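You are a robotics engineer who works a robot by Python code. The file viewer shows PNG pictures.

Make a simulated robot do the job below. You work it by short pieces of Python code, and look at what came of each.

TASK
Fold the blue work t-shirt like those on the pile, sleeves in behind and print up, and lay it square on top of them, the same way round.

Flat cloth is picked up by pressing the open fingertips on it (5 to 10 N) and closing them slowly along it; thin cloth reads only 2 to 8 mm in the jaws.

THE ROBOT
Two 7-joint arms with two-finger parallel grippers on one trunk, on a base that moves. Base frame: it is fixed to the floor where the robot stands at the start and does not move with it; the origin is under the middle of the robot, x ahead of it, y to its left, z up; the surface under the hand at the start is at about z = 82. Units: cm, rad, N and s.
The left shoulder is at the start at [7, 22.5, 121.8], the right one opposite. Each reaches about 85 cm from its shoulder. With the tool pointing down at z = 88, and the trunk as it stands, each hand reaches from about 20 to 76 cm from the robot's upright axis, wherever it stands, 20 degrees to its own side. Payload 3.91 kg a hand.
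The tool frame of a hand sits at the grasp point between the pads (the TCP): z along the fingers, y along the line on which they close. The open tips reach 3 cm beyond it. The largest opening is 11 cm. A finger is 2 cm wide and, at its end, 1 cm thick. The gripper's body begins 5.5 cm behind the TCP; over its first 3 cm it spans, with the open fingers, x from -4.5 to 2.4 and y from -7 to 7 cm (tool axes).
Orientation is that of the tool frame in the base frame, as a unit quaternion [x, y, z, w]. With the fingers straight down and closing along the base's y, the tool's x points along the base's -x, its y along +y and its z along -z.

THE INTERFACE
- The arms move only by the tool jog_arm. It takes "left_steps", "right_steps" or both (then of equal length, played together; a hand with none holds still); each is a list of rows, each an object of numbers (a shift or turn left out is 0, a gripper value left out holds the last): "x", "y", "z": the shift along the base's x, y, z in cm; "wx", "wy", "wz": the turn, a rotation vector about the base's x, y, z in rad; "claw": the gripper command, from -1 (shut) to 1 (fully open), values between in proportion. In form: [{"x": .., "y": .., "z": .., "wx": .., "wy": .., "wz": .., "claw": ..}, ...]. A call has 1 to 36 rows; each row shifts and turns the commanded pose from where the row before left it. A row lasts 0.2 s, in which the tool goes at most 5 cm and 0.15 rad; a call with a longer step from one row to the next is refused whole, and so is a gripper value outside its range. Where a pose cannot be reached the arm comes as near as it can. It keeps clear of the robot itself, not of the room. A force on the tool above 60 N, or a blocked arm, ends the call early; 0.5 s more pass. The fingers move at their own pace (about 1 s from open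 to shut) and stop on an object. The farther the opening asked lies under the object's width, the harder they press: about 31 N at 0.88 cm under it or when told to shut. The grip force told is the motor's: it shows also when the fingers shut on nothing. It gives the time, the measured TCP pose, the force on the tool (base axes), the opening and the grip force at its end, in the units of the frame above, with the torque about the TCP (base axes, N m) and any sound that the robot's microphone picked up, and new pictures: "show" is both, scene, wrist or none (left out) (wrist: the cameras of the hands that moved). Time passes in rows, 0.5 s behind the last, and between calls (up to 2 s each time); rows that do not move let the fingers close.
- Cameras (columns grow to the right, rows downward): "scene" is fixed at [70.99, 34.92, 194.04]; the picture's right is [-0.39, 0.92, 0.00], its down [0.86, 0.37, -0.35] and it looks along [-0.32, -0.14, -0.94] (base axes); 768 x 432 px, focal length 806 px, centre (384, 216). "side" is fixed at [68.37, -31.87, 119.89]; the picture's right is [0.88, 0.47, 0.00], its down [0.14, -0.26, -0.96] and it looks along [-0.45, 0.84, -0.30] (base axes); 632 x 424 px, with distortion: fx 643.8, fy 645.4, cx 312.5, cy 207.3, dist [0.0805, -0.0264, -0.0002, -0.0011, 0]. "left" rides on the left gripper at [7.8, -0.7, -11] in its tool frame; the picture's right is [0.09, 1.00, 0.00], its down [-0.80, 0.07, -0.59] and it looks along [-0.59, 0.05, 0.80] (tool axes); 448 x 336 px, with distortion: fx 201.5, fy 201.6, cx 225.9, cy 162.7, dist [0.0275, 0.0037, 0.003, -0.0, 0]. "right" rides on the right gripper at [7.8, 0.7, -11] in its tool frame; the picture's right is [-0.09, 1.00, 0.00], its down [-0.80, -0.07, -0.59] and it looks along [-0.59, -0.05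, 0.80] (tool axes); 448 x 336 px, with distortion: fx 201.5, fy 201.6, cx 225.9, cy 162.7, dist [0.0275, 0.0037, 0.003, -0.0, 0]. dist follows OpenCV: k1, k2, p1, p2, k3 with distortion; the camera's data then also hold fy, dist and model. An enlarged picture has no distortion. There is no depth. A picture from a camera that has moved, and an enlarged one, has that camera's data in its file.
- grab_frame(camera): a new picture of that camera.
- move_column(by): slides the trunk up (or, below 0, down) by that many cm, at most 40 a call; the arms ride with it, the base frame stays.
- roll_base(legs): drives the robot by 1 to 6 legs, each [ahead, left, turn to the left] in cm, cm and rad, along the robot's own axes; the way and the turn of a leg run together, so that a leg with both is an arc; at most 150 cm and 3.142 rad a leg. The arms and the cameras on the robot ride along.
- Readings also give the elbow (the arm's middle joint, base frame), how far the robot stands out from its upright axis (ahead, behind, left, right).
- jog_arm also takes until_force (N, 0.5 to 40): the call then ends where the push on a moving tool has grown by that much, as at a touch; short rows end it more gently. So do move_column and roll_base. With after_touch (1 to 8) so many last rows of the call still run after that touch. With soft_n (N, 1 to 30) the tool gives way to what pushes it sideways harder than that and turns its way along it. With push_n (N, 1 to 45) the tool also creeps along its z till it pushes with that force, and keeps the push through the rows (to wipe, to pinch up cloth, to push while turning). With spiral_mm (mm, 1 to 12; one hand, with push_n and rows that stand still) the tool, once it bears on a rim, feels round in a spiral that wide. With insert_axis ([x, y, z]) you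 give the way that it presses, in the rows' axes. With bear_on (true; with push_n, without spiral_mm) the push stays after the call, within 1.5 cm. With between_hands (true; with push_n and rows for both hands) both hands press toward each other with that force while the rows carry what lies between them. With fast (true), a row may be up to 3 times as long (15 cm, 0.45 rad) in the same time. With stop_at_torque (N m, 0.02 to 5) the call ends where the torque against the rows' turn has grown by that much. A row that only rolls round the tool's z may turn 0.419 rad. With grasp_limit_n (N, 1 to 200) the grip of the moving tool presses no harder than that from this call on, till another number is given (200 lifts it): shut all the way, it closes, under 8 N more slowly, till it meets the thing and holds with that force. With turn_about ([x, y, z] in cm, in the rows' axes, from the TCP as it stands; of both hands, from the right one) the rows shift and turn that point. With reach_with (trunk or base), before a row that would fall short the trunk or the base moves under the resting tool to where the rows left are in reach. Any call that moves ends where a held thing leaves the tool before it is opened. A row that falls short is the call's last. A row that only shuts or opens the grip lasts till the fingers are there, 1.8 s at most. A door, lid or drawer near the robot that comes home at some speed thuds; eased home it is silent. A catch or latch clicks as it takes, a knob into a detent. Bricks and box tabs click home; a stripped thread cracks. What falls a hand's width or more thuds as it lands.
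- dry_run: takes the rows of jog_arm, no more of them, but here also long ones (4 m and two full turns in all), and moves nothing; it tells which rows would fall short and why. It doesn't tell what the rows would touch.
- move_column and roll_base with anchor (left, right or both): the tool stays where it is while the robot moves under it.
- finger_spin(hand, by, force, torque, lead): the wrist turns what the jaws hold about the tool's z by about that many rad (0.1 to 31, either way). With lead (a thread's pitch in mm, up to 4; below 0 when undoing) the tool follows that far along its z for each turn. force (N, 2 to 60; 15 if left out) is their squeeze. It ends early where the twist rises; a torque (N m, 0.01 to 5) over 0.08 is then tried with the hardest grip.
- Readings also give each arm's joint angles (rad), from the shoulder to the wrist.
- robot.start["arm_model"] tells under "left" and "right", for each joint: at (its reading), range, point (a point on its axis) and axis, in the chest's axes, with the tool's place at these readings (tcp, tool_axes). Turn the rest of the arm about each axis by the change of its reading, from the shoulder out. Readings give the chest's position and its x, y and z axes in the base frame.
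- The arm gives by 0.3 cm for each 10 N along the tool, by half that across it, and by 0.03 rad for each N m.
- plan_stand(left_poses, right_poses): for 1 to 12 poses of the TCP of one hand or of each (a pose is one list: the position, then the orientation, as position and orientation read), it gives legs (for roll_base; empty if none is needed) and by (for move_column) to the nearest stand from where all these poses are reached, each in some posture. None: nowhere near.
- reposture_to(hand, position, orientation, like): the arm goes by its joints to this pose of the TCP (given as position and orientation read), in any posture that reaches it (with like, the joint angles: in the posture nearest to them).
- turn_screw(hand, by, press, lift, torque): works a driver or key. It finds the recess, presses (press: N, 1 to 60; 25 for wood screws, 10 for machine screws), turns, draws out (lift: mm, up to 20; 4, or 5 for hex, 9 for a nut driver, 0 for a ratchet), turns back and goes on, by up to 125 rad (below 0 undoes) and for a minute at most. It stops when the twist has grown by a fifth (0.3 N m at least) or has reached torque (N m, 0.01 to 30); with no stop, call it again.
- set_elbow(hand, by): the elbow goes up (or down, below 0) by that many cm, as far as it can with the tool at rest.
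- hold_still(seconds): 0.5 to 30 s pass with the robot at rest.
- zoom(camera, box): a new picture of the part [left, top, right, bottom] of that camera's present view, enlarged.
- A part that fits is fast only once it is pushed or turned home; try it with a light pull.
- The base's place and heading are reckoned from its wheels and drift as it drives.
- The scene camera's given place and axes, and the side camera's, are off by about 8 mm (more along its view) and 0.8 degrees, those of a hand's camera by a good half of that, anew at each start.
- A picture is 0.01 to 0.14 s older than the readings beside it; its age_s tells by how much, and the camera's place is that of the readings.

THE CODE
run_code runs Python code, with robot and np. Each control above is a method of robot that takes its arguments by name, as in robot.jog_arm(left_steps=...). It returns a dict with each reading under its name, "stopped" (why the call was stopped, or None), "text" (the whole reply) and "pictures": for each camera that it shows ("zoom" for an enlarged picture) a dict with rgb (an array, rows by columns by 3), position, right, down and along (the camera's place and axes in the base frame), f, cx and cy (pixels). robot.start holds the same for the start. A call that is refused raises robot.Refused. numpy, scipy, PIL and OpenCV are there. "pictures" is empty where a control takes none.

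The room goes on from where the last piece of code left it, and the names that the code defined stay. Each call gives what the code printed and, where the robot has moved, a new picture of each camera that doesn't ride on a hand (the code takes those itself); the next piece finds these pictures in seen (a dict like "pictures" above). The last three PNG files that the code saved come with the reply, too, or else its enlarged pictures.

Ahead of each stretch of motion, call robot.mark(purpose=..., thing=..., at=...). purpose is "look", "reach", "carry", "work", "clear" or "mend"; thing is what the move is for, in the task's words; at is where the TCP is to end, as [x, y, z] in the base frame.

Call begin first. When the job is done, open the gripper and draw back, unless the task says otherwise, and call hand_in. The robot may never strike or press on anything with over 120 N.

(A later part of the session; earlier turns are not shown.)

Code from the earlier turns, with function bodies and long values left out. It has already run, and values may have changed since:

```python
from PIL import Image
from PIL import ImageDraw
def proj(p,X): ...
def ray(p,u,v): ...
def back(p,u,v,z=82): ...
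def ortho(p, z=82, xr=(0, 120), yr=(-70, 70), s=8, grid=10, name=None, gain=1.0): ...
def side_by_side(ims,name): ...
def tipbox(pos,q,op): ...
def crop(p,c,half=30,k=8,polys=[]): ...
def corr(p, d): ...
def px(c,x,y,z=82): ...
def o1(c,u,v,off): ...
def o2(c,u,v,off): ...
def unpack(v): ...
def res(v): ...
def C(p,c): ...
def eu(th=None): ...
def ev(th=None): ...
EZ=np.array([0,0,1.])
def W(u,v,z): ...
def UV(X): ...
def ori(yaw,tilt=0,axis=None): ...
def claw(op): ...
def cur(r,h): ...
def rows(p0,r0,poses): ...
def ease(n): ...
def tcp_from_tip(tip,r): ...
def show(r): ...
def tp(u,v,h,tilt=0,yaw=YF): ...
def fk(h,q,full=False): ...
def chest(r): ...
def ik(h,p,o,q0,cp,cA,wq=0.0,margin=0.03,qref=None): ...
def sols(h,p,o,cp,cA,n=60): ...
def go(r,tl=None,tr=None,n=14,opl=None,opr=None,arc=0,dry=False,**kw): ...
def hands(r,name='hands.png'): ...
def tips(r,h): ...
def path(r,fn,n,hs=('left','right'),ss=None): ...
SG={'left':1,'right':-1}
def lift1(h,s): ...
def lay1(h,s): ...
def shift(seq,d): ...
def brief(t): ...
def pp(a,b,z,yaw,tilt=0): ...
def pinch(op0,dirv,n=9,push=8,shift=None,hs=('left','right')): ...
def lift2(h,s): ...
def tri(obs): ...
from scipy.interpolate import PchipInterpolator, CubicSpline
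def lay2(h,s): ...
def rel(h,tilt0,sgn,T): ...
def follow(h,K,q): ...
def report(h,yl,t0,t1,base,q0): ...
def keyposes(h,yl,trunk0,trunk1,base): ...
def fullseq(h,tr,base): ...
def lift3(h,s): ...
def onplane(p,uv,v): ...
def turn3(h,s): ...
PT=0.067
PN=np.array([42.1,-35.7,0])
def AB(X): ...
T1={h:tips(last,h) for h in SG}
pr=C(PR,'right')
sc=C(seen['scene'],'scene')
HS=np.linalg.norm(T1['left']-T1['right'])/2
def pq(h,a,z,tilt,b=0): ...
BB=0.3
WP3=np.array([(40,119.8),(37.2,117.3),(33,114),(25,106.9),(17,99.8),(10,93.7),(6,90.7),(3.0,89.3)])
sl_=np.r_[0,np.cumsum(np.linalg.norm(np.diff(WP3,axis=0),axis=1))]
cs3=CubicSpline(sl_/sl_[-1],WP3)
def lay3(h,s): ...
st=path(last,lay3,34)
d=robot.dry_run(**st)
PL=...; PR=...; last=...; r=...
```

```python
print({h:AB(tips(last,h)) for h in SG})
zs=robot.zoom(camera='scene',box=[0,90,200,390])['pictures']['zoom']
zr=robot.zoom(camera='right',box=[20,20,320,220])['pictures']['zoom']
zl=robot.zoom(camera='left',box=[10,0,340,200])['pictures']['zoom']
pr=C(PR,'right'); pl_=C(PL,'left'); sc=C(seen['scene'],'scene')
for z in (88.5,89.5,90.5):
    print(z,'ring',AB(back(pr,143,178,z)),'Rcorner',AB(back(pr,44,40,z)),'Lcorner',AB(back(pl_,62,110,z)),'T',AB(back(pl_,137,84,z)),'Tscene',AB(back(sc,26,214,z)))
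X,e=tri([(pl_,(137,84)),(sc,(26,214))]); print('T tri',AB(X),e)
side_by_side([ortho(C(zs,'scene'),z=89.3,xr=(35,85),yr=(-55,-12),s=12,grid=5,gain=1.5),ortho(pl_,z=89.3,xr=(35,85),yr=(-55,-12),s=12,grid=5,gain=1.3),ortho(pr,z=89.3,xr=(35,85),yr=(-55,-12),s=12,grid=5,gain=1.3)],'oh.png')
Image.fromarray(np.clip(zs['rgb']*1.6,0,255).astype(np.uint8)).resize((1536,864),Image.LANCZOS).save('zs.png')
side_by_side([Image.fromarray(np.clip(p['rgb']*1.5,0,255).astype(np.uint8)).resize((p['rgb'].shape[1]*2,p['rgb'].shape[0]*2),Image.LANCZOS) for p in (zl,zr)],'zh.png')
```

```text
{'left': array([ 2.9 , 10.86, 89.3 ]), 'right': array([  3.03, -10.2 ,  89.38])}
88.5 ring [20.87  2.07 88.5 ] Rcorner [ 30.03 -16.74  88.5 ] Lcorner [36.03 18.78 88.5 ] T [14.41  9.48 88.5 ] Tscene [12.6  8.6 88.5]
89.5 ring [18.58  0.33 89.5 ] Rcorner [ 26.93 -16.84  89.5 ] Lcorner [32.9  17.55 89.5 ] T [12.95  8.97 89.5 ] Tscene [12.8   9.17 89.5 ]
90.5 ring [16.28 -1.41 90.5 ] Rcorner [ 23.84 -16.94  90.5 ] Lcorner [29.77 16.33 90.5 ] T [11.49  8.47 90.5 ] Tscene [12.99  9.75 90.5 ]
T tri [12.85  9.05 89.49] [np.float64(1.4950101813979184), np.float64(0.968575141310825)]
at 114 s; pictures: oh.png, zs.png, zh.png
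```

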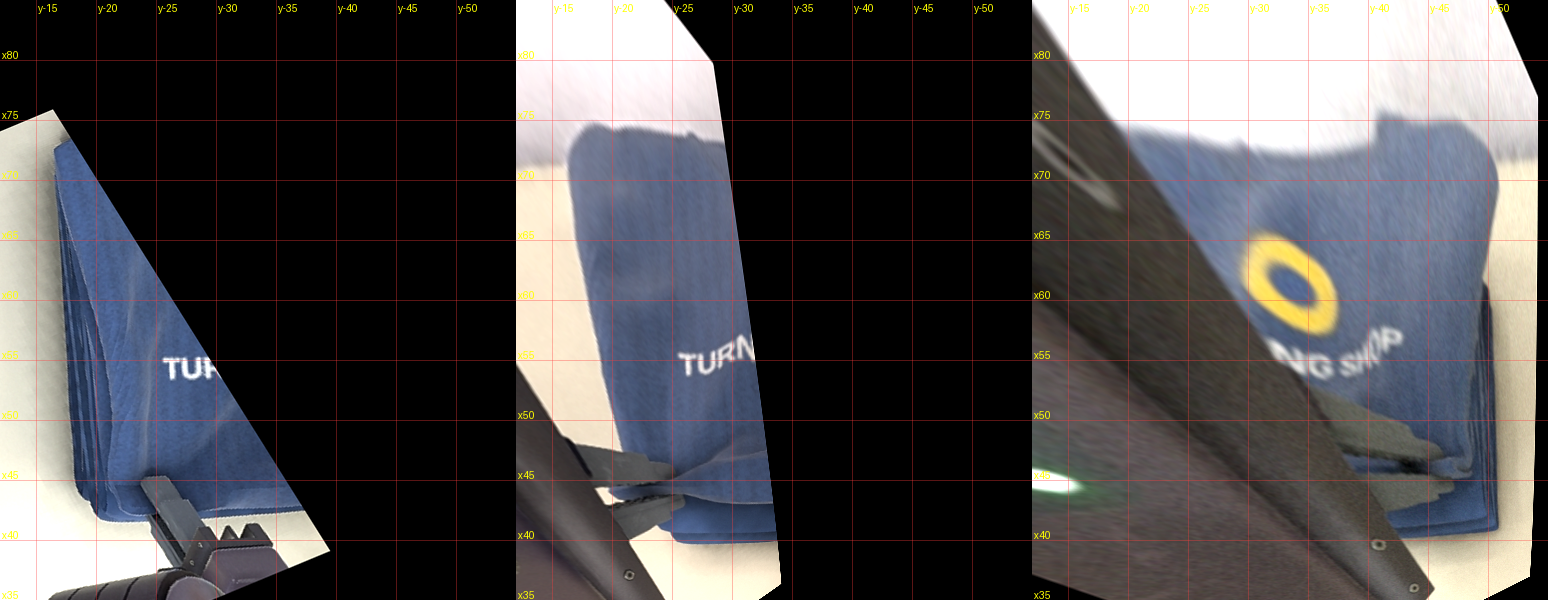

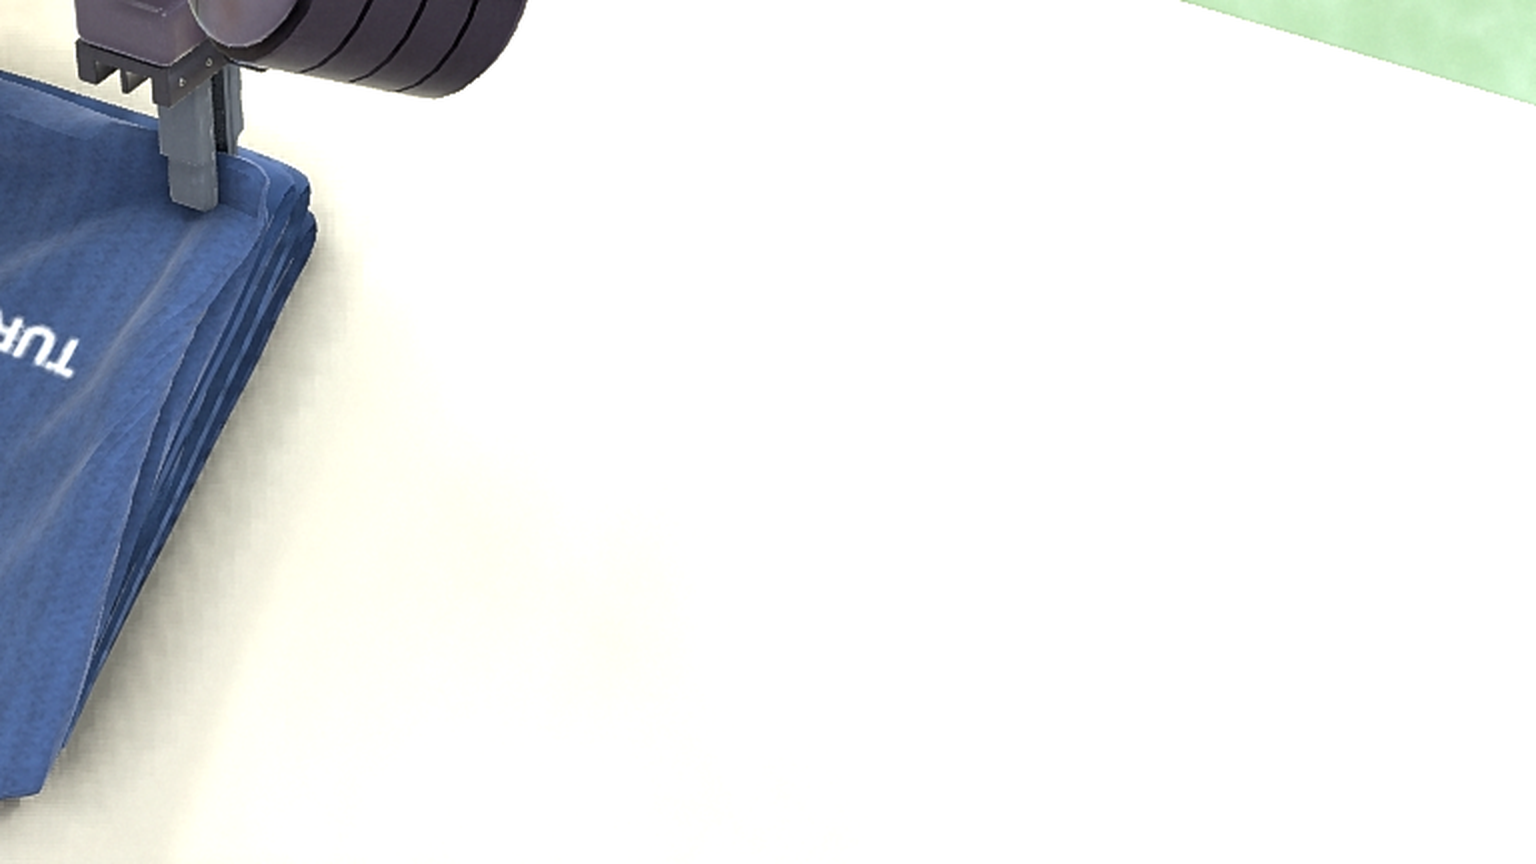

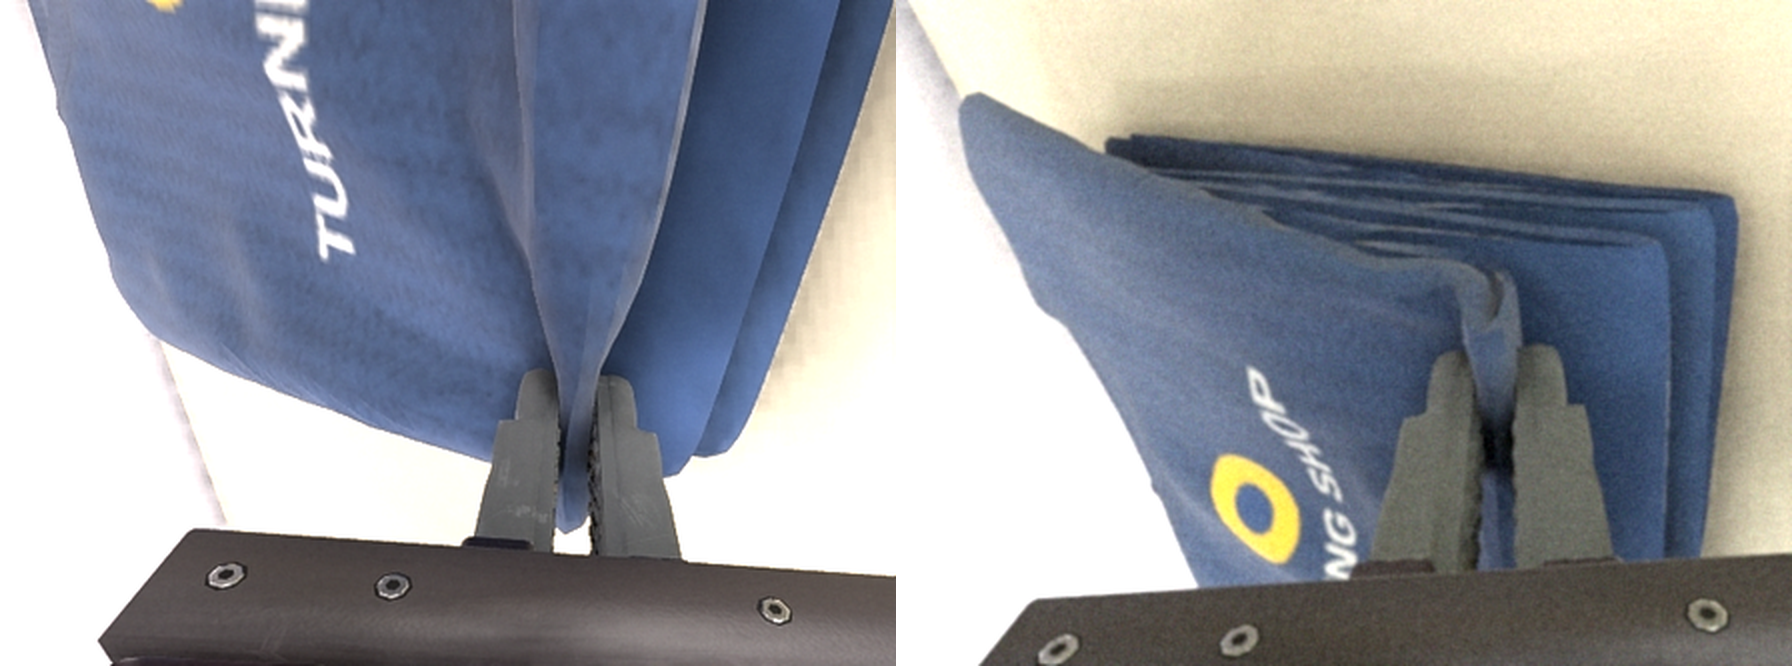

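```python
def rel3(h):
    out=[]
    for a_,z,tl,op in [(2.9,89.55,-.6,1.9),(2.7,89.85,-.6,3.2),(2.3,90.05,-.6,3.6),(1.6,90.25,-.6,3.8),(0.6,90.6,-.6,4),(-0.6,91.3,-.58,4),(-1.6,92.6,-.54,4),(-2.1,94.6,-.48,4),(-2,97.3,-.41,4),(-1.3,100.3,-.34,4),(-0.3,103,-.28,4),(0.6,105,-.23,4),(1,106,-.2,4)]:
        out.append((*pq(h,a_,z,tl,BB),op))
    return out
st={h+'_steps':rows(*cur(last,h),rel3(h)) for h in SG}
d=robot.dry_run(**st); print(d['text'])
if 'every row' in d['text']:
    robot.mark(purpose='clear',thing='folded blue t-shirt on the pile',at=[float(x) for x in rel3('right')[-1][0]])
    r=robot.jog_arm(**st,show='both'); last=r; show(r); PL,PR=hands(r)
    def outline(I,xr,yr,s):
        D=ImageDraw.Draw(I); pts=[(41.5,-22.2),(43.0,-49.3),(74.8,-47),(77.2,-40.7),(76.3,-26),(73,-19.8),(41.5,-22.2)]
        D.line([((yr[1]-y)*s,(xr[1]-x)*s) for x,y in pts],fill=(0,255,0)); return I
    xr,yr=(35,85),(-56,-12)
    side_by_side([outline(ortho(C(p,c),z=89.3,xr=xr,yr=yr,s=12,grid=5,gain=1.35),xr,yr,12) for p,c in ((r['pictures']['scene'],'scene'),(PL,'left'),(PR,'right'))],'oh.png')
```

```text
left hand would fall short: row 12, 13 (row 12: the arm would meet the robot's body; short by 0.4 cm and 0.017 rad; another posture of the arm reaches the last pose; with reach_with the robot looks for a place from which the rows are in reach)
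at 114 s; pictures: scene, side
```

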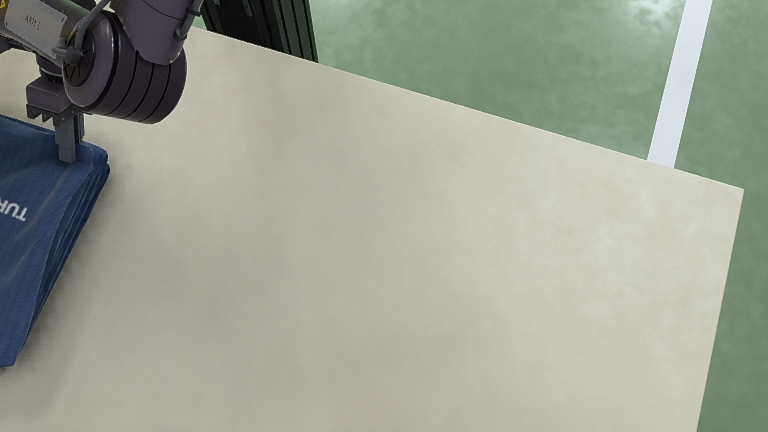

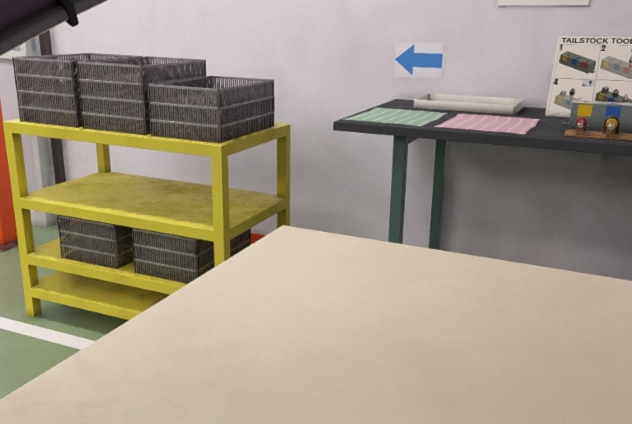

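```python
def rel3(h):
    out=[]
    for a_,z,tl,op in [(2.9,89.55,-.6,1.9),(2.7,89.85,-.6,3.2),(2.3,90.05,-.6,3.6),(1.6,90.25,-.6,3.8),(0.6,90.6,-.6,4),(-0.6,91.3,-.58,4),(-1.5,92.6,-.54,4),(-1.7,94.6,-.48,4),(-0.6,97.3,-.41,4),(1.8,100.3,-.34,4),(5,103.2,-.28,4),(8.4,105.8,-.23,4),(11.3,107.7,-.19,4),(13.2,108.8,-.16,4),(14,109.2,-.15,4)]:
        out.append((*pq(h,a_,z,tl,BB),op))
    return out
def outline(I,xr,yr,s):
    D=ImageDraw.Draw(I); pts=[(41.5,-22.2),(43.0,-49.3),(74.8,-47),(77.2,-40.7),(76.3,-26),(73,-19.8),(41.5,-22.2)]
    D.line([((yr[1]-y)*s,(xr[1]-x)*s) for x,y in pts],fill=(0,255,0)); return I
def views(r,z=89.3):
    global PL,PR
    PL,PR=hands(r); ps=r['pictures'].get('scene') or robot.grab_frame(camera='scene')['pictures']['scene']
    xr,yr=(35,85),(-56,-12)
    side_by_side([outline(ortho(C(p,c),z=z,xr=xr,yr=yr,s=13,grid=5,gain=1.35),xr,yr,13) for p,c in ((ps,'scene'),(PL,'left'),(PR,'right'))],'oh.png')
st={h+'_steps':rows(*cur(last,h),rel3(h)) for h in SG}
d=robot.dry_run(**st); print(d['text'])
if 'every row' in d['text']:
    robot.mark(purpose='clear',thing='folded blue t-shirt on the pile',at=[float(x) for x in rel3('right')[-1][0]])
    r=robot.jog_arm(**st,show='both'); last=r; show(r); views(r)
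```

```text
left hand would fall short: row 12, 13, 14, 15 (row 12: the arm would meet the robot's body; short by 3.3 cm and 0.035 rad; another posture of the arm reaches the last pose; with reach_with the robot looks for a place from which the rows are in reach)
at 114 s; pictures: scene, side
```

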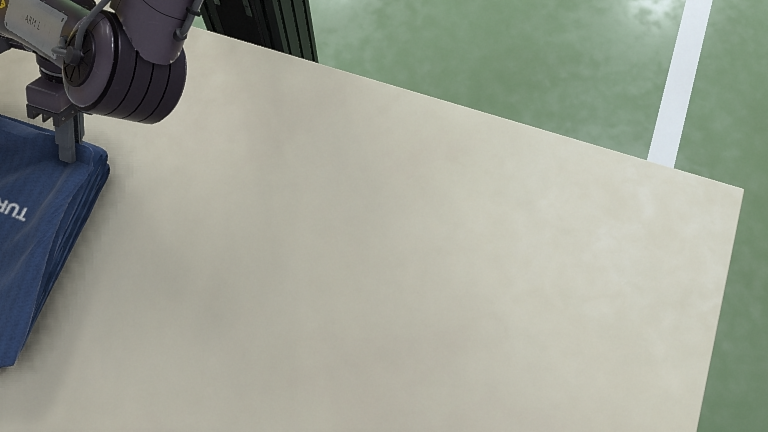

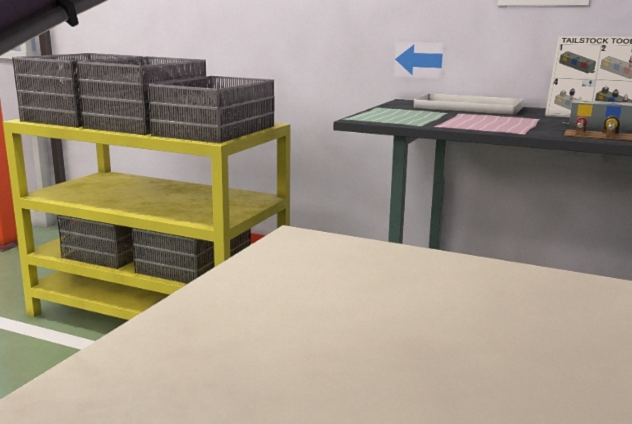

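```python
def rel3(h,bo):
    out=[]
    for a_,z,tl,op,k in [(2.9,89.55,-.6,1.9,0),(2.7,89.85,-.6,3.2,0),(2.3,90.05,-.6,3.6,0),(1.6,90.25,-.6,3.8,0),(0.6,90.6,-.6,4,0),(-0.6,91.3,-.58,4,0),(-1.5,92.6,-.54,4,.03),(-1.7,94.6,-.48,4,.13),(-0.6,97.3,-.41,4,.3),(1.8,100.3,-.34,4,.5),(5,103.2,-.28,4,.68),(8.4,105.8,-.23,4,.82),(11.3,107.7,-.19,4,.92),(13.2,108.8,-.16,4,.98),(14,109.2,-.15,4,1)]:
        out.append((*pq(h,a_,z,tl,BB+k*bo[h]),op))
    return out
for bo in ({'left':5,'right':-2},{'left':9,'right':-2},{'left':13,'right':-2}):
    st={h+'_steps':rows(*cur(last,h),rel3(h,bo)) for h in SG}
    d=robot.dry_run(**st); print(bo,d['text'])
    if 'every row' in d['text']:
        robot.mark(purpose='clear',thing='folded blue t-shirt on the pile',at=[float(x) for x in rel3('right',bo)[-1][0]])
        r=robot.jog_arm(**st,show='both'); last=r; show(r); views(r); break
```

```text
{'left': 5, 'right': -2} left hand would fall short: row 12, 13, 14, 15 (row 12: the arm would meet the robot's body; short by 3.5 cm and 0.035 rad; another posture of the arm reaches the last pose; with reach_with the robot looks for a place from which the rows are in reach)
{'left': 9, 'right': -2} left hand would fall short: row 12, 13, 14, 15 (row 12: the arm would meet the robot's body; short by 4.3 cm and 0.052 rad; another posture of the arm reaches the last pose; with reach_with the robot looks for a place from which the rows are in reach)
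{'left': 13, 'right': -2} left hand would fall short: row 11, 12, 13, 14, 15 (row 11: the arm would meet the robot's body; short by 0.3 cm and 0.0 rad; another posture of the arm reaches the last pose; with reach_with the robot looks for a place from which the rows are in reach)
at 114 s; pictures: scene, side
```

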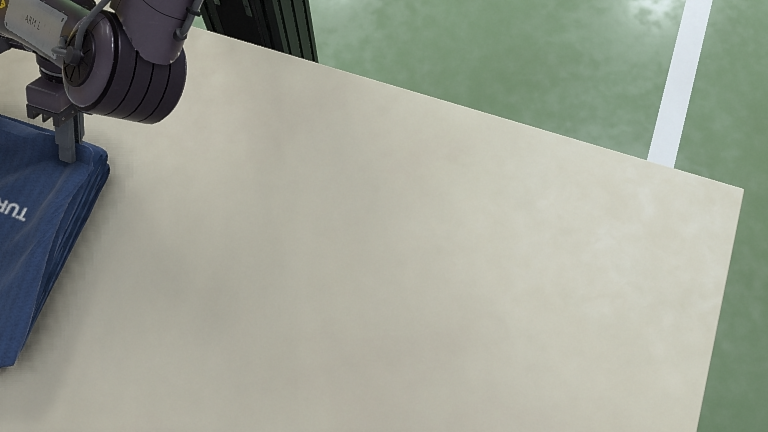

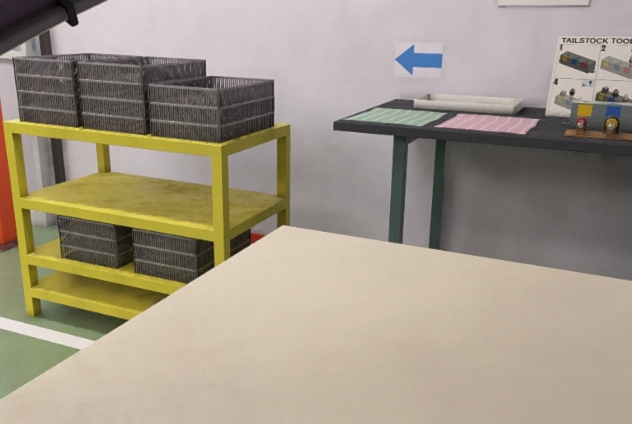

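```python
def rel3(h,tend,zend,aend):
    out=[(*pq(h,a_,z,tl,BB),op) for a_,z,tl,op in [(2.9,89.55,-.6,1.9),(2.7,89.85,-.6,3.2),(2.3,90.05,-.6,3.6),(1.6,90.25,-.6,3.8),(0.6,90.6,-.6,4),(-0.6,91.3,-.59,4),(-1.5,92.6,-.57,4),(-1.7,94.6,-.55,4)]]
    for k,j in ((.2,.07),(.42,.25),(.63,.5),(.81,.73),(.94,.91),(1,1)):
        out.append((*pq(h,-1.7+(aend+1.7)*j,94.6+(zend-94.6)*k,-.55+(tend+.55)*k,BB),4))
    return out
for cfg in ((-.4,108,13),(-.5,108,13),(-.35,103,11),(-.3,101,8)):
    st={h+'_steps':rows(*cur(last,h),rel3(h,*cfg)) for h in SG}
    d=robot.dry_run(**st); print(cfg,d['text'])
    if 'every row' in d['text']:
        robot.mark(purpose='clear',thing='folded blue t-shirt on the pile',at=[float(x) for x in rel3('right',*cfg)[-1][0]])
        r=robot.jog_arm(**st,show='both'); last=r; show(r); views(r); break
```

```text
(-0.4, 108, 13) left hand would fall short: row 14 (row 14: the arm would meet the robot's body; short by 0.7 cm and 0.0 rad; another posture of the arm reaches the last pose; with reach_with the robot looks for a place from which the rows are in reach)
(-0.5, 108, 13) every row is in reach
stopped None
clock 118.2
left_position [53.0, -24.35, 110.55]
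left_ft_force [-0.1, -0.9, 0.6]
left_opening 4.06
left_finger_force 0.0
right_position [54.38, -45.07, 110.51]
right_ft_force [1.7, 1.7, 2.1]
right_opening 3.96
right_finger_force 0.1
robot x, y, heading [12.78, -19.94, -0.007]
left_elbow [26.7, -0.1, 114.8]
right_elbow [27.8, -71.1, 140.8]
left_joint angles [0.183, -0.045, -0.702, 1.894, -1.141, -1.864, -2.843]
right_joint angles [1.234, 1.33, -1.614, 2.285, -0.922, -0.649, 0.649]
at 118 s; pictures: scene, side, hands.png, oh.png
```

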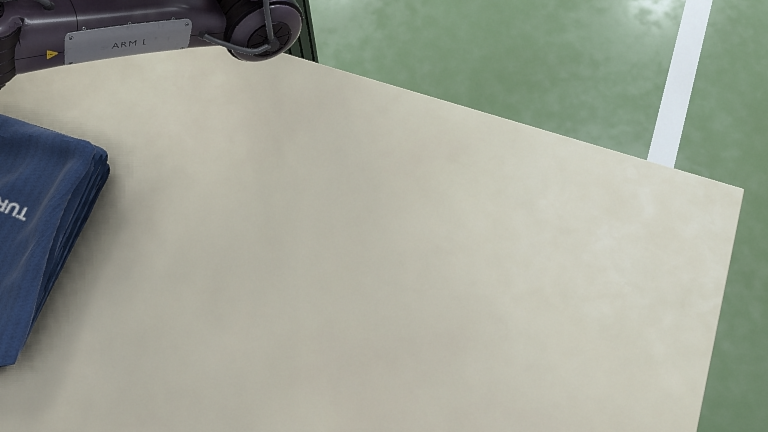

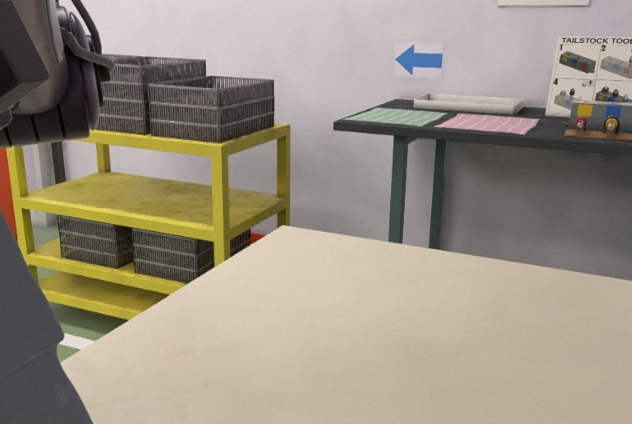

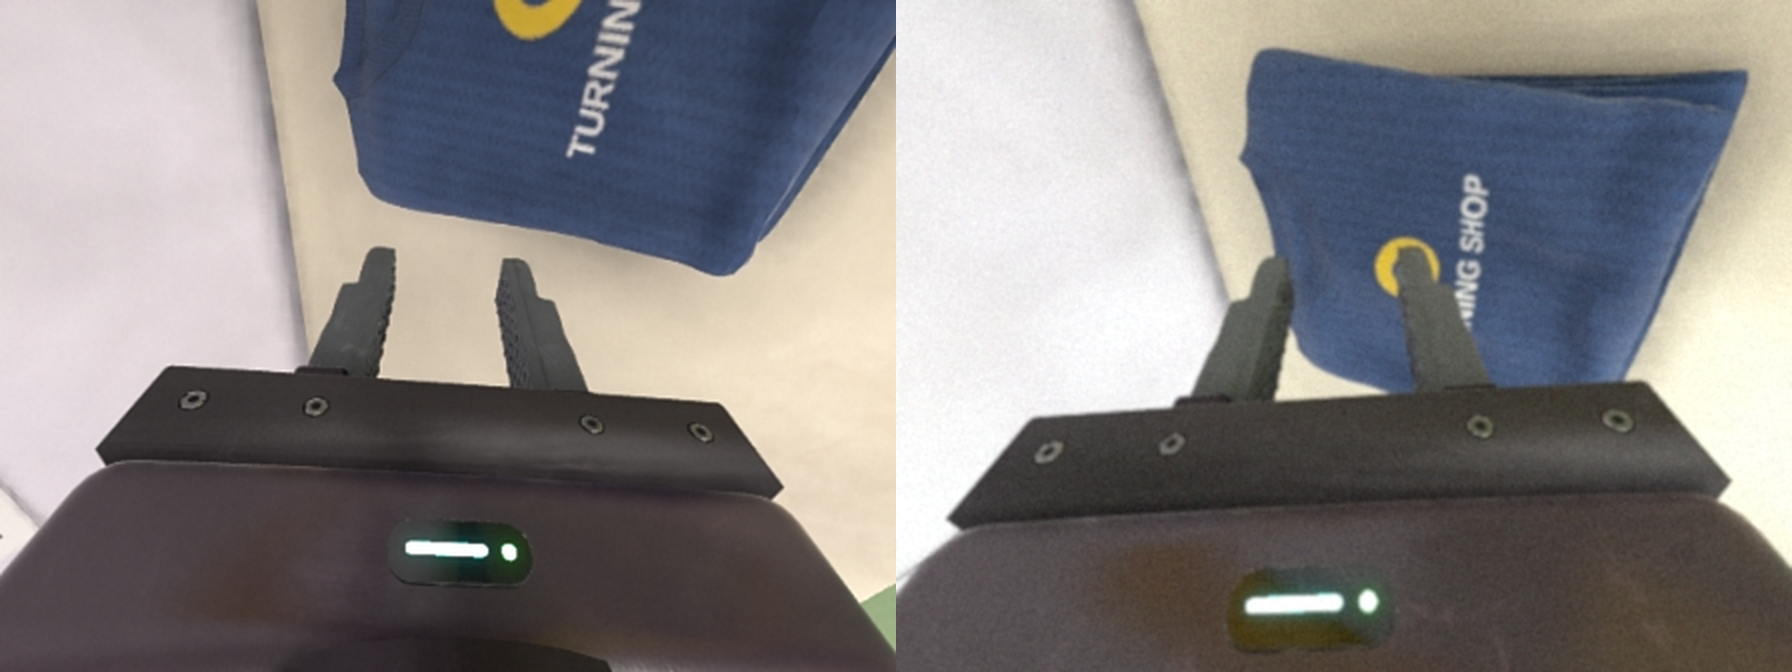

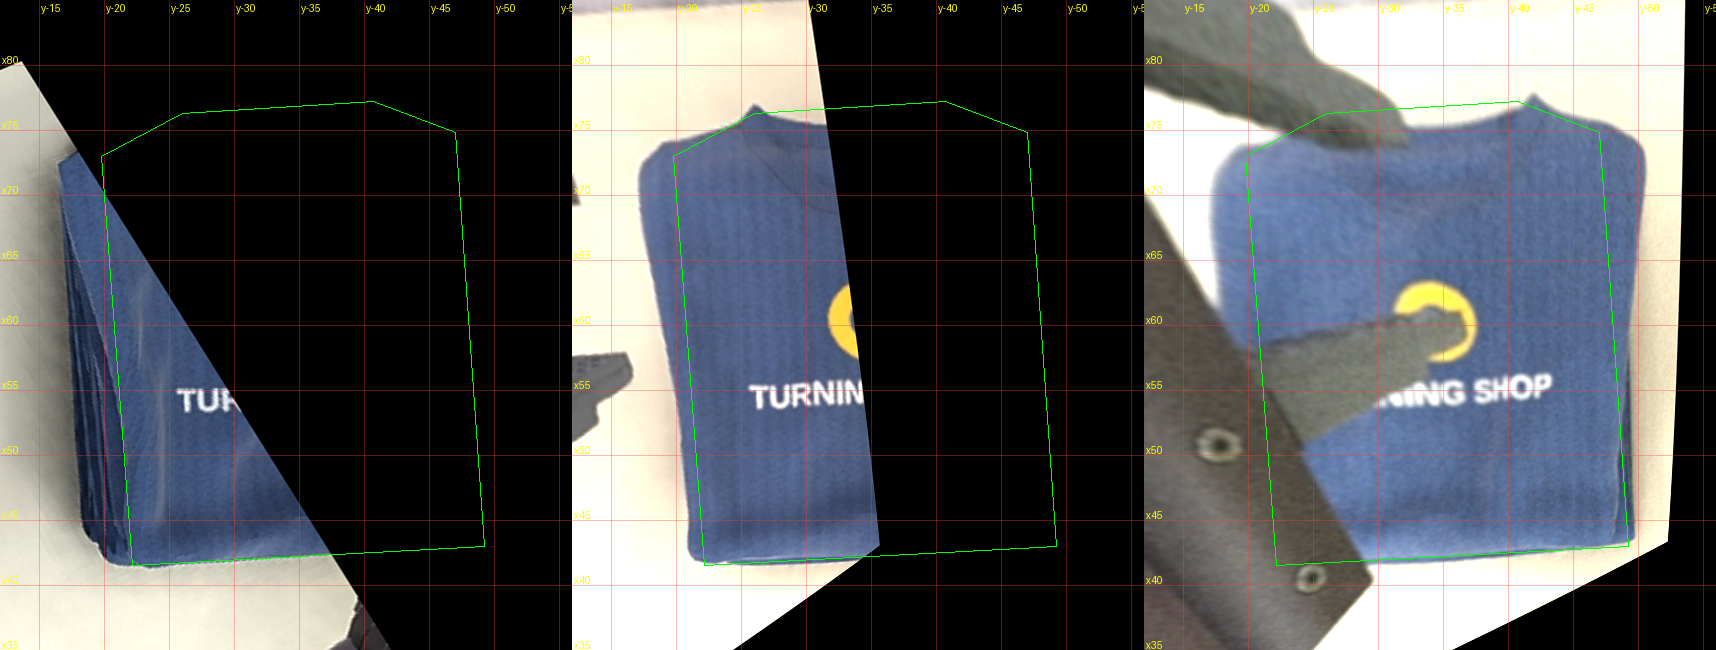

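```python
def pb(h,a,b,z,tilt=0):
    o=ori(PT-np.pi*1.5,tilt,axis=ev(PT)); return (tcp_from_tip(PN+a*eu(PT)+b*SG[h]*ev(PT)+z*EZ,o),o)
AP=24.8
def approach(h,n=16):
    T=AB(tips(last,h)); out=[]
    for s in ease(n):
        k=min(1,s/0.8); k=1-(1-k)**1.6
        out.append((*pb(h,T[0]+(AP-T[0])*k,abs(T[1])+(19.6-abs(T[1]))*k,T[2]+(86.7-T[2])*s,-.5*(1-k)),4+4*min(1,s*2) if s>.08 else None))
    return out
st={h+'_steps':rows(*cur(last,h),approach(h)+[pb(h,AP,15.2,87),pb(h,AP,13.5,88),pb(h,AP,19,88.5),pb(h,AP-4,20,100,-.3)]) for h in SG}
print(robot.dry_run(**st)['text'])
zr=robot.zoom(camera='right',box=[150,10,440,200])['pictures']['zoom']
zl=robot.zoom(camera='left',box=[150,0,448,160])['pictures']['zoom']
Before=(PL,PR,seen['scene'])
side_by_side([Image.fromarray(np.clip(p['rgb']*1.5,0,255).astype(np.uint8)).resize((p['rgb'].shape[1]*2,p['rgb'].shape[0]*2),Image.LANCZOS) for p in (zl,zr)],'zh.png')
```

```text
left hand would fall short: row 5, 6, 7, 8, 9, 10, 11 (row 5: the arm would meet the robot's body; short by 2.1 cm and 0.052 rad; another posture of the arm reaches the last pose; with reach_with the robot looks for a place from which the rows are in reach)
at 118 s; pictures: scene, side, zh.png
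```

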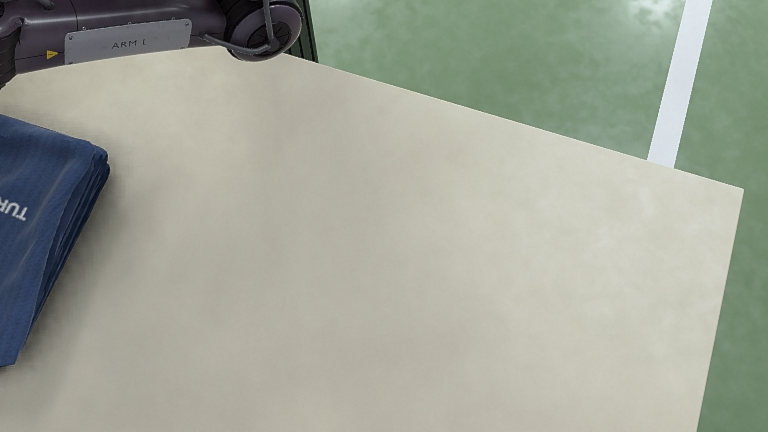

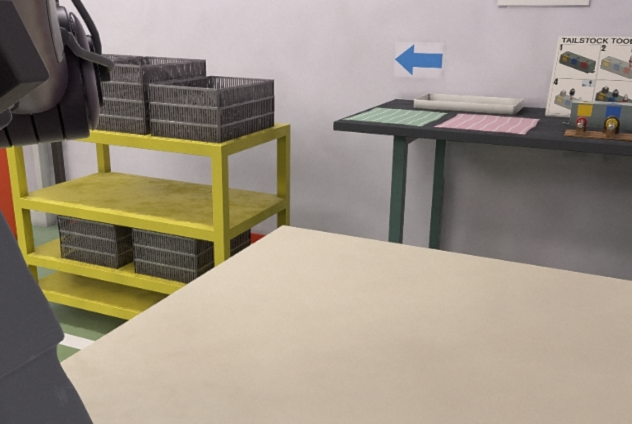

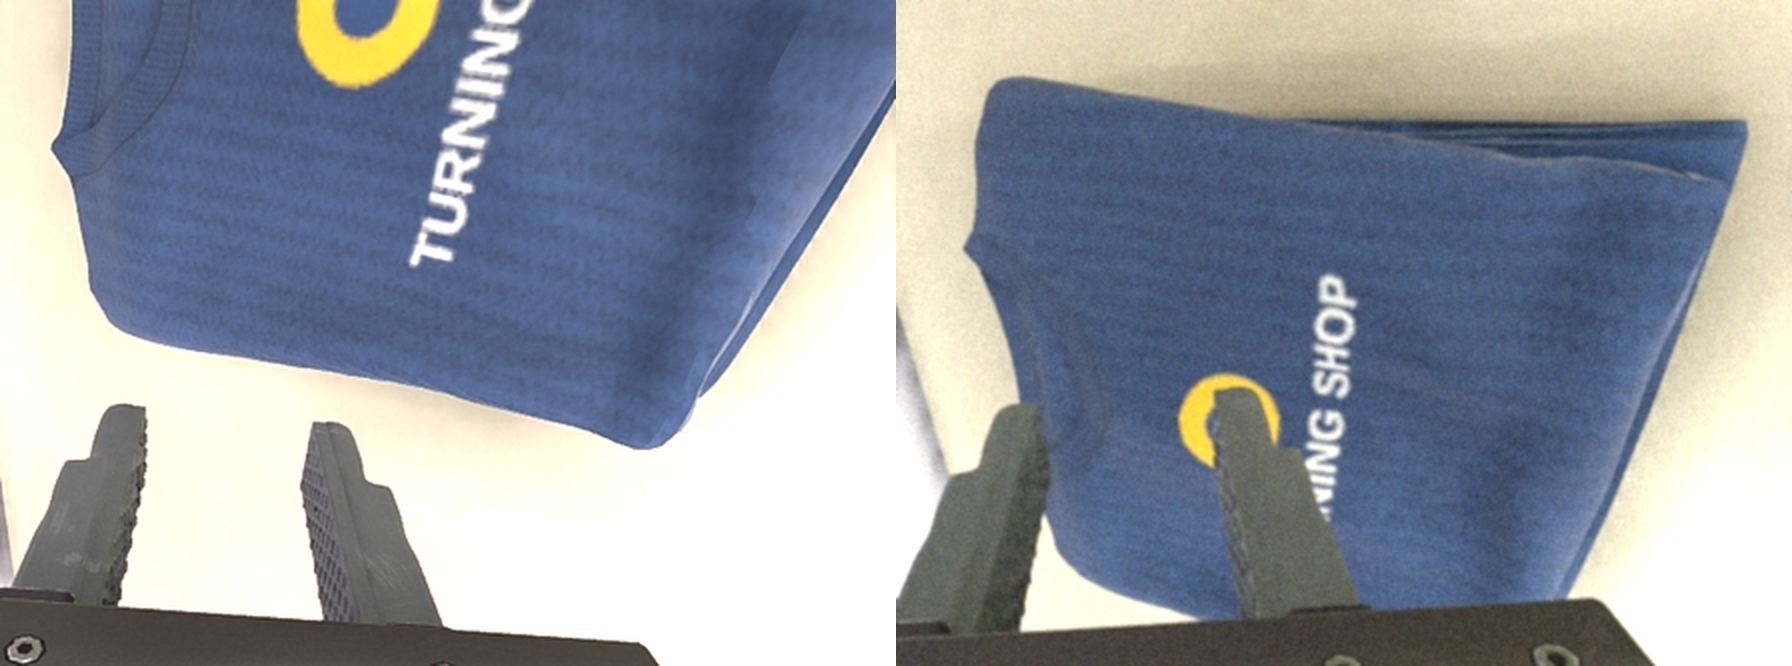

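```python
def approach(h,n=16):
    T=AB(tips(last,h)); out=[]
    for s in ease(n):
        k=min(1,s/0.8); k=1-(1-k)**1.6
        out.append((*pb(h,T[0]+(AP-T[0])*k,abs(T[1])+(19.6-abs(T[1]))*k,T[2]+(86.9-T[2])*s,-.5*(1-s**1.6)),4+4*min(1,s*2) if s>.08 else None))
    return out
def pat(h,b0,b1,z0,z1,n=8): return [pb(h,AP,b0+(b1-b0)*s,z0+(z1-z0)*s) for s in ease(n)]
st={h+'_steps':rows(*cur(last,h),approach(h)+pat(h,19.6,15.2,86.9,87.3)) for h in SG}
d=robot.dry_run(**st); print(d['text'])
if 'every row' in d['text']:
    robot.mark(purpose='reach',thing='overhanging shoulder edges of the folded t-shirt',at=[float(x) for x in pb('right',AP,19.6,86.9)[0]])
    r=robot.jog_arm(**{h+'_steps':rows(*cur(last,h),approach(h)) for h in SG},show='both'); last=r; show(r); views(r,89.0)
    print({h:AB(tips(last,h)) for h in SG})
```

```text
every row is in reach
stopped None
clock 122.5
left_position [65.49, -14.44, 89.98]
left_ft_force [1.2, -1.7, -0.3]
left_opening 7.99
left_finger_force 0.1
right_position [68.11, -53.56, 89.95]
right_ft_force [0.8, 1.7, 2.4]
right_opening 8.05
right_finger_force 0.0
robot x, y, heading [12.78, -19.94, -0.009]
left_elbow [43.0, 3.5, 124.8]
right_elbow [43.3, -55.9, 131.7]
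left_joint angles [0.85, 0.096, -1.084, 0.716, -1.155, -0.712, -2.784]
right_joint angles [1.112, 0.527, -1.731, 0.705, -1.012, 0.028, 0.145]
{'left': array([24.75, 19.65, 86.98]), 'right': array([ 24.76, -19.55,  86.95])}
at 123 s; pictures: scene, side, hands.png, oh.png
```

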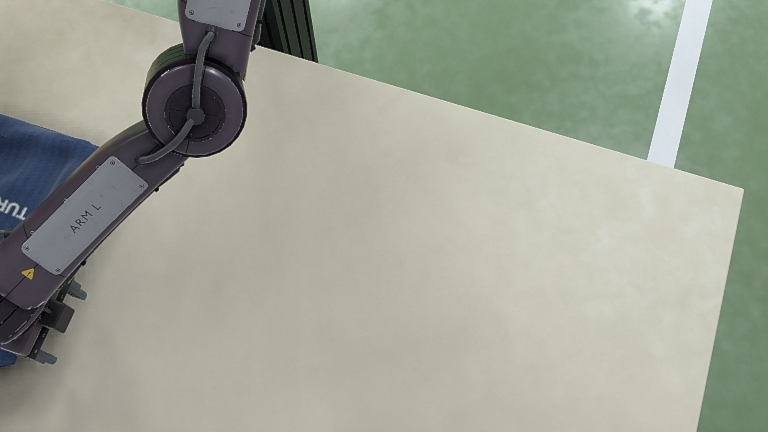

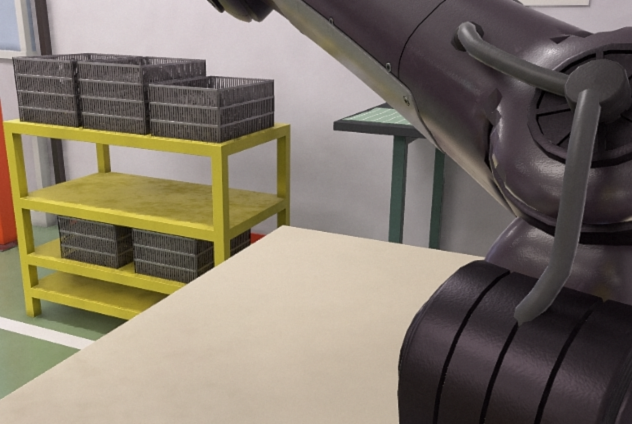

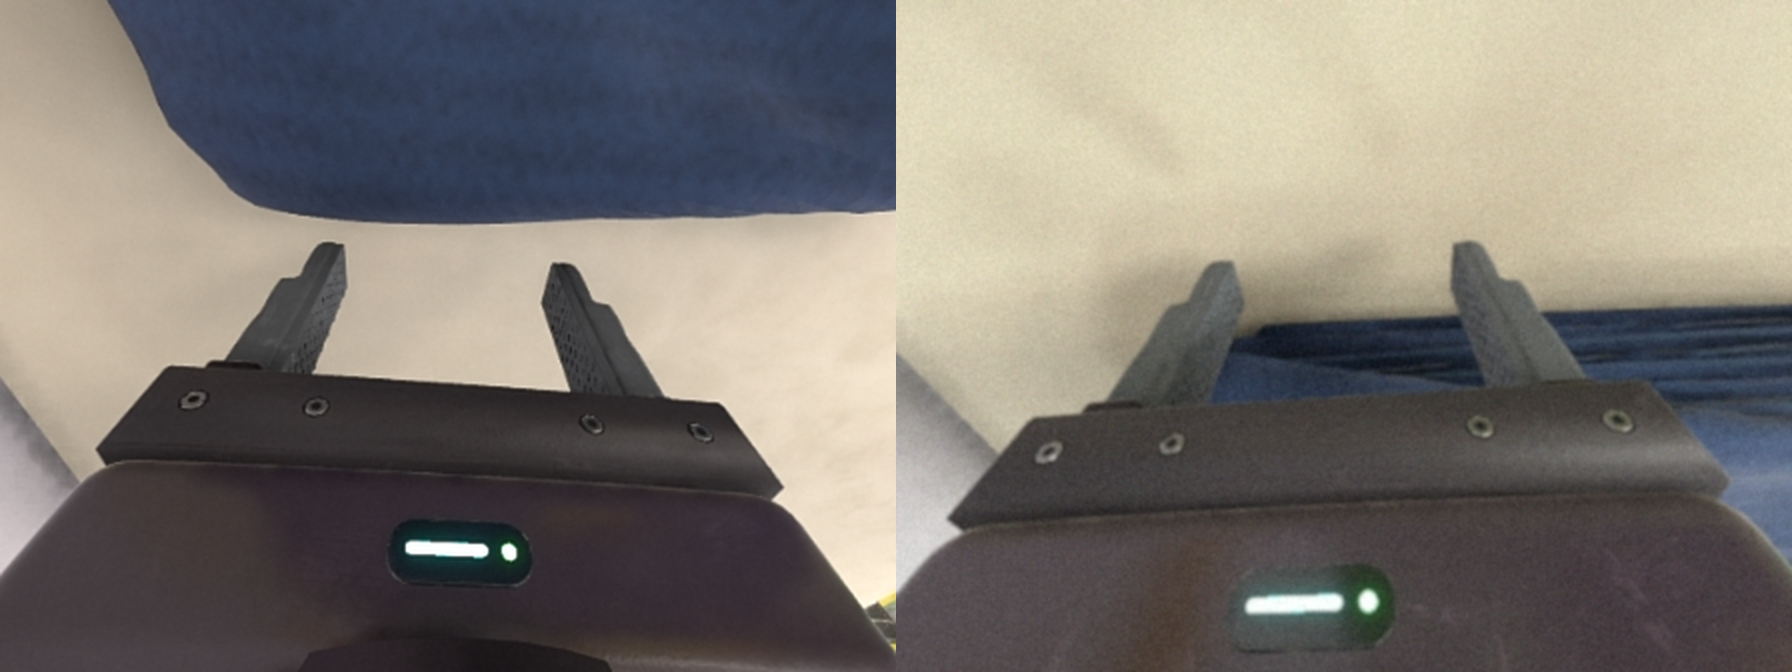

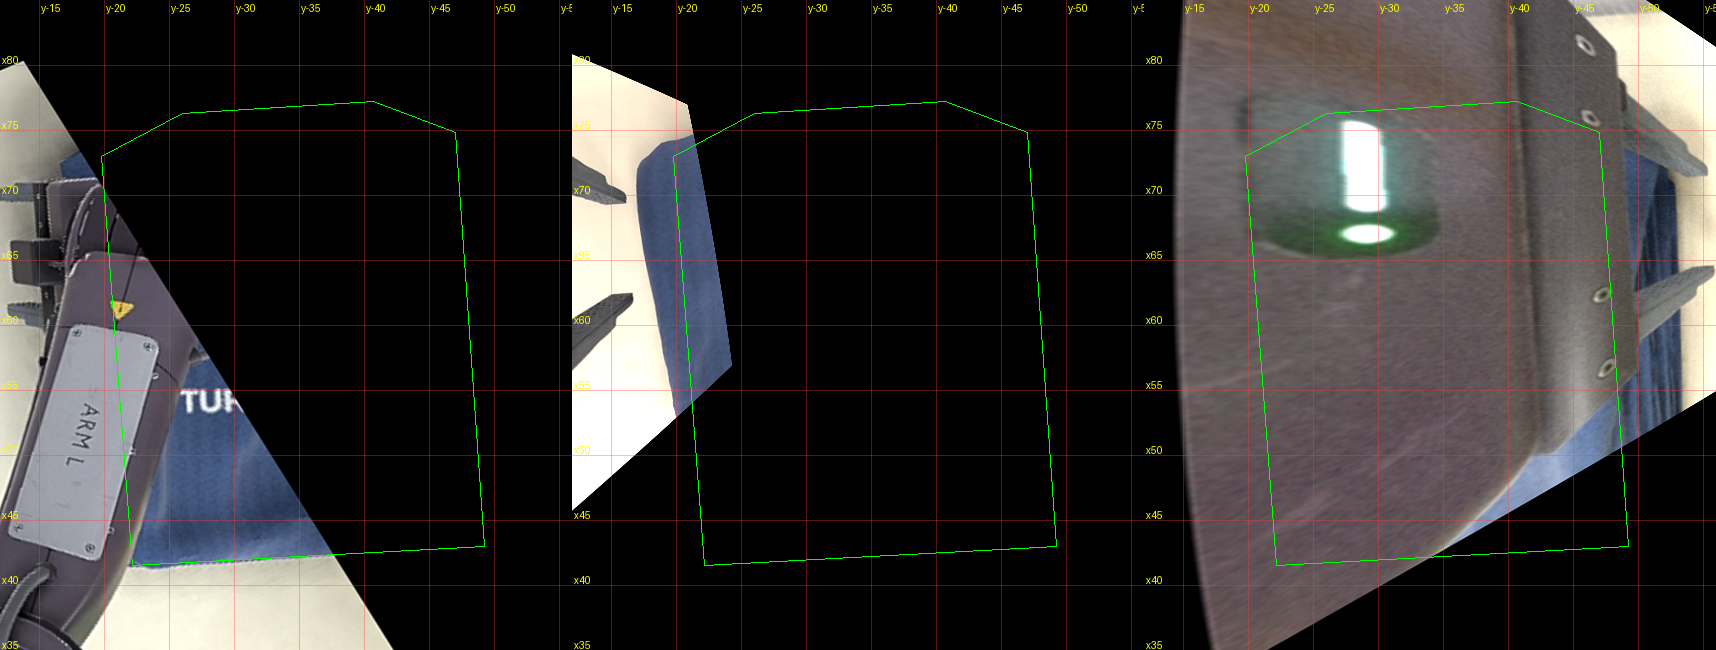

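```python
robot.mark(purpose='work',thing='square the folded t-shirt\'s shoulder edges with the pile',at=[float(x) for x in pb('right',AP+.5,15.0,87.2)[0]])
st={h+'_steps':rows(*cur(last,h),[pb(h,AP+.5*min(1,3*s),19.6-4.7*s,(86.9 if h=='left' else 86.6)+.7*s*s) for s in ease(10)]) for h in SG}
r=robot.jog_arm(**st,show='both'); last=r; show(r); views(r,89.0)
```

```text
stopped None
clock 125.0
left_position [66.47, -19.02, 90.63]
left_ft_force [-0.1, 3.5, 3.3]
left_opening 7.99
left_finger_force 0.0
right_position [68.24, -48.87, 90.35]
right_ft_force [0.6, -1.4, 1.5]
right_opening 8.02
right_finger_force 0.2
robot x, y, heading [12.78, -19.93, -0.007]
left_elbow [44.2, -1.7, 126.8]
right_elbow [43.9, -54.9, 131.6]
left_joint angles [0.935, -0.079, -1.147, 0.494, -1.117, -0.661, -2.791]
right_joint angles [1.119, 0.489, -1.709, 0.784, -1.038, -0.051, 0.239]
at 125 s; pictures: scene, side, hands.png, oh.png
```

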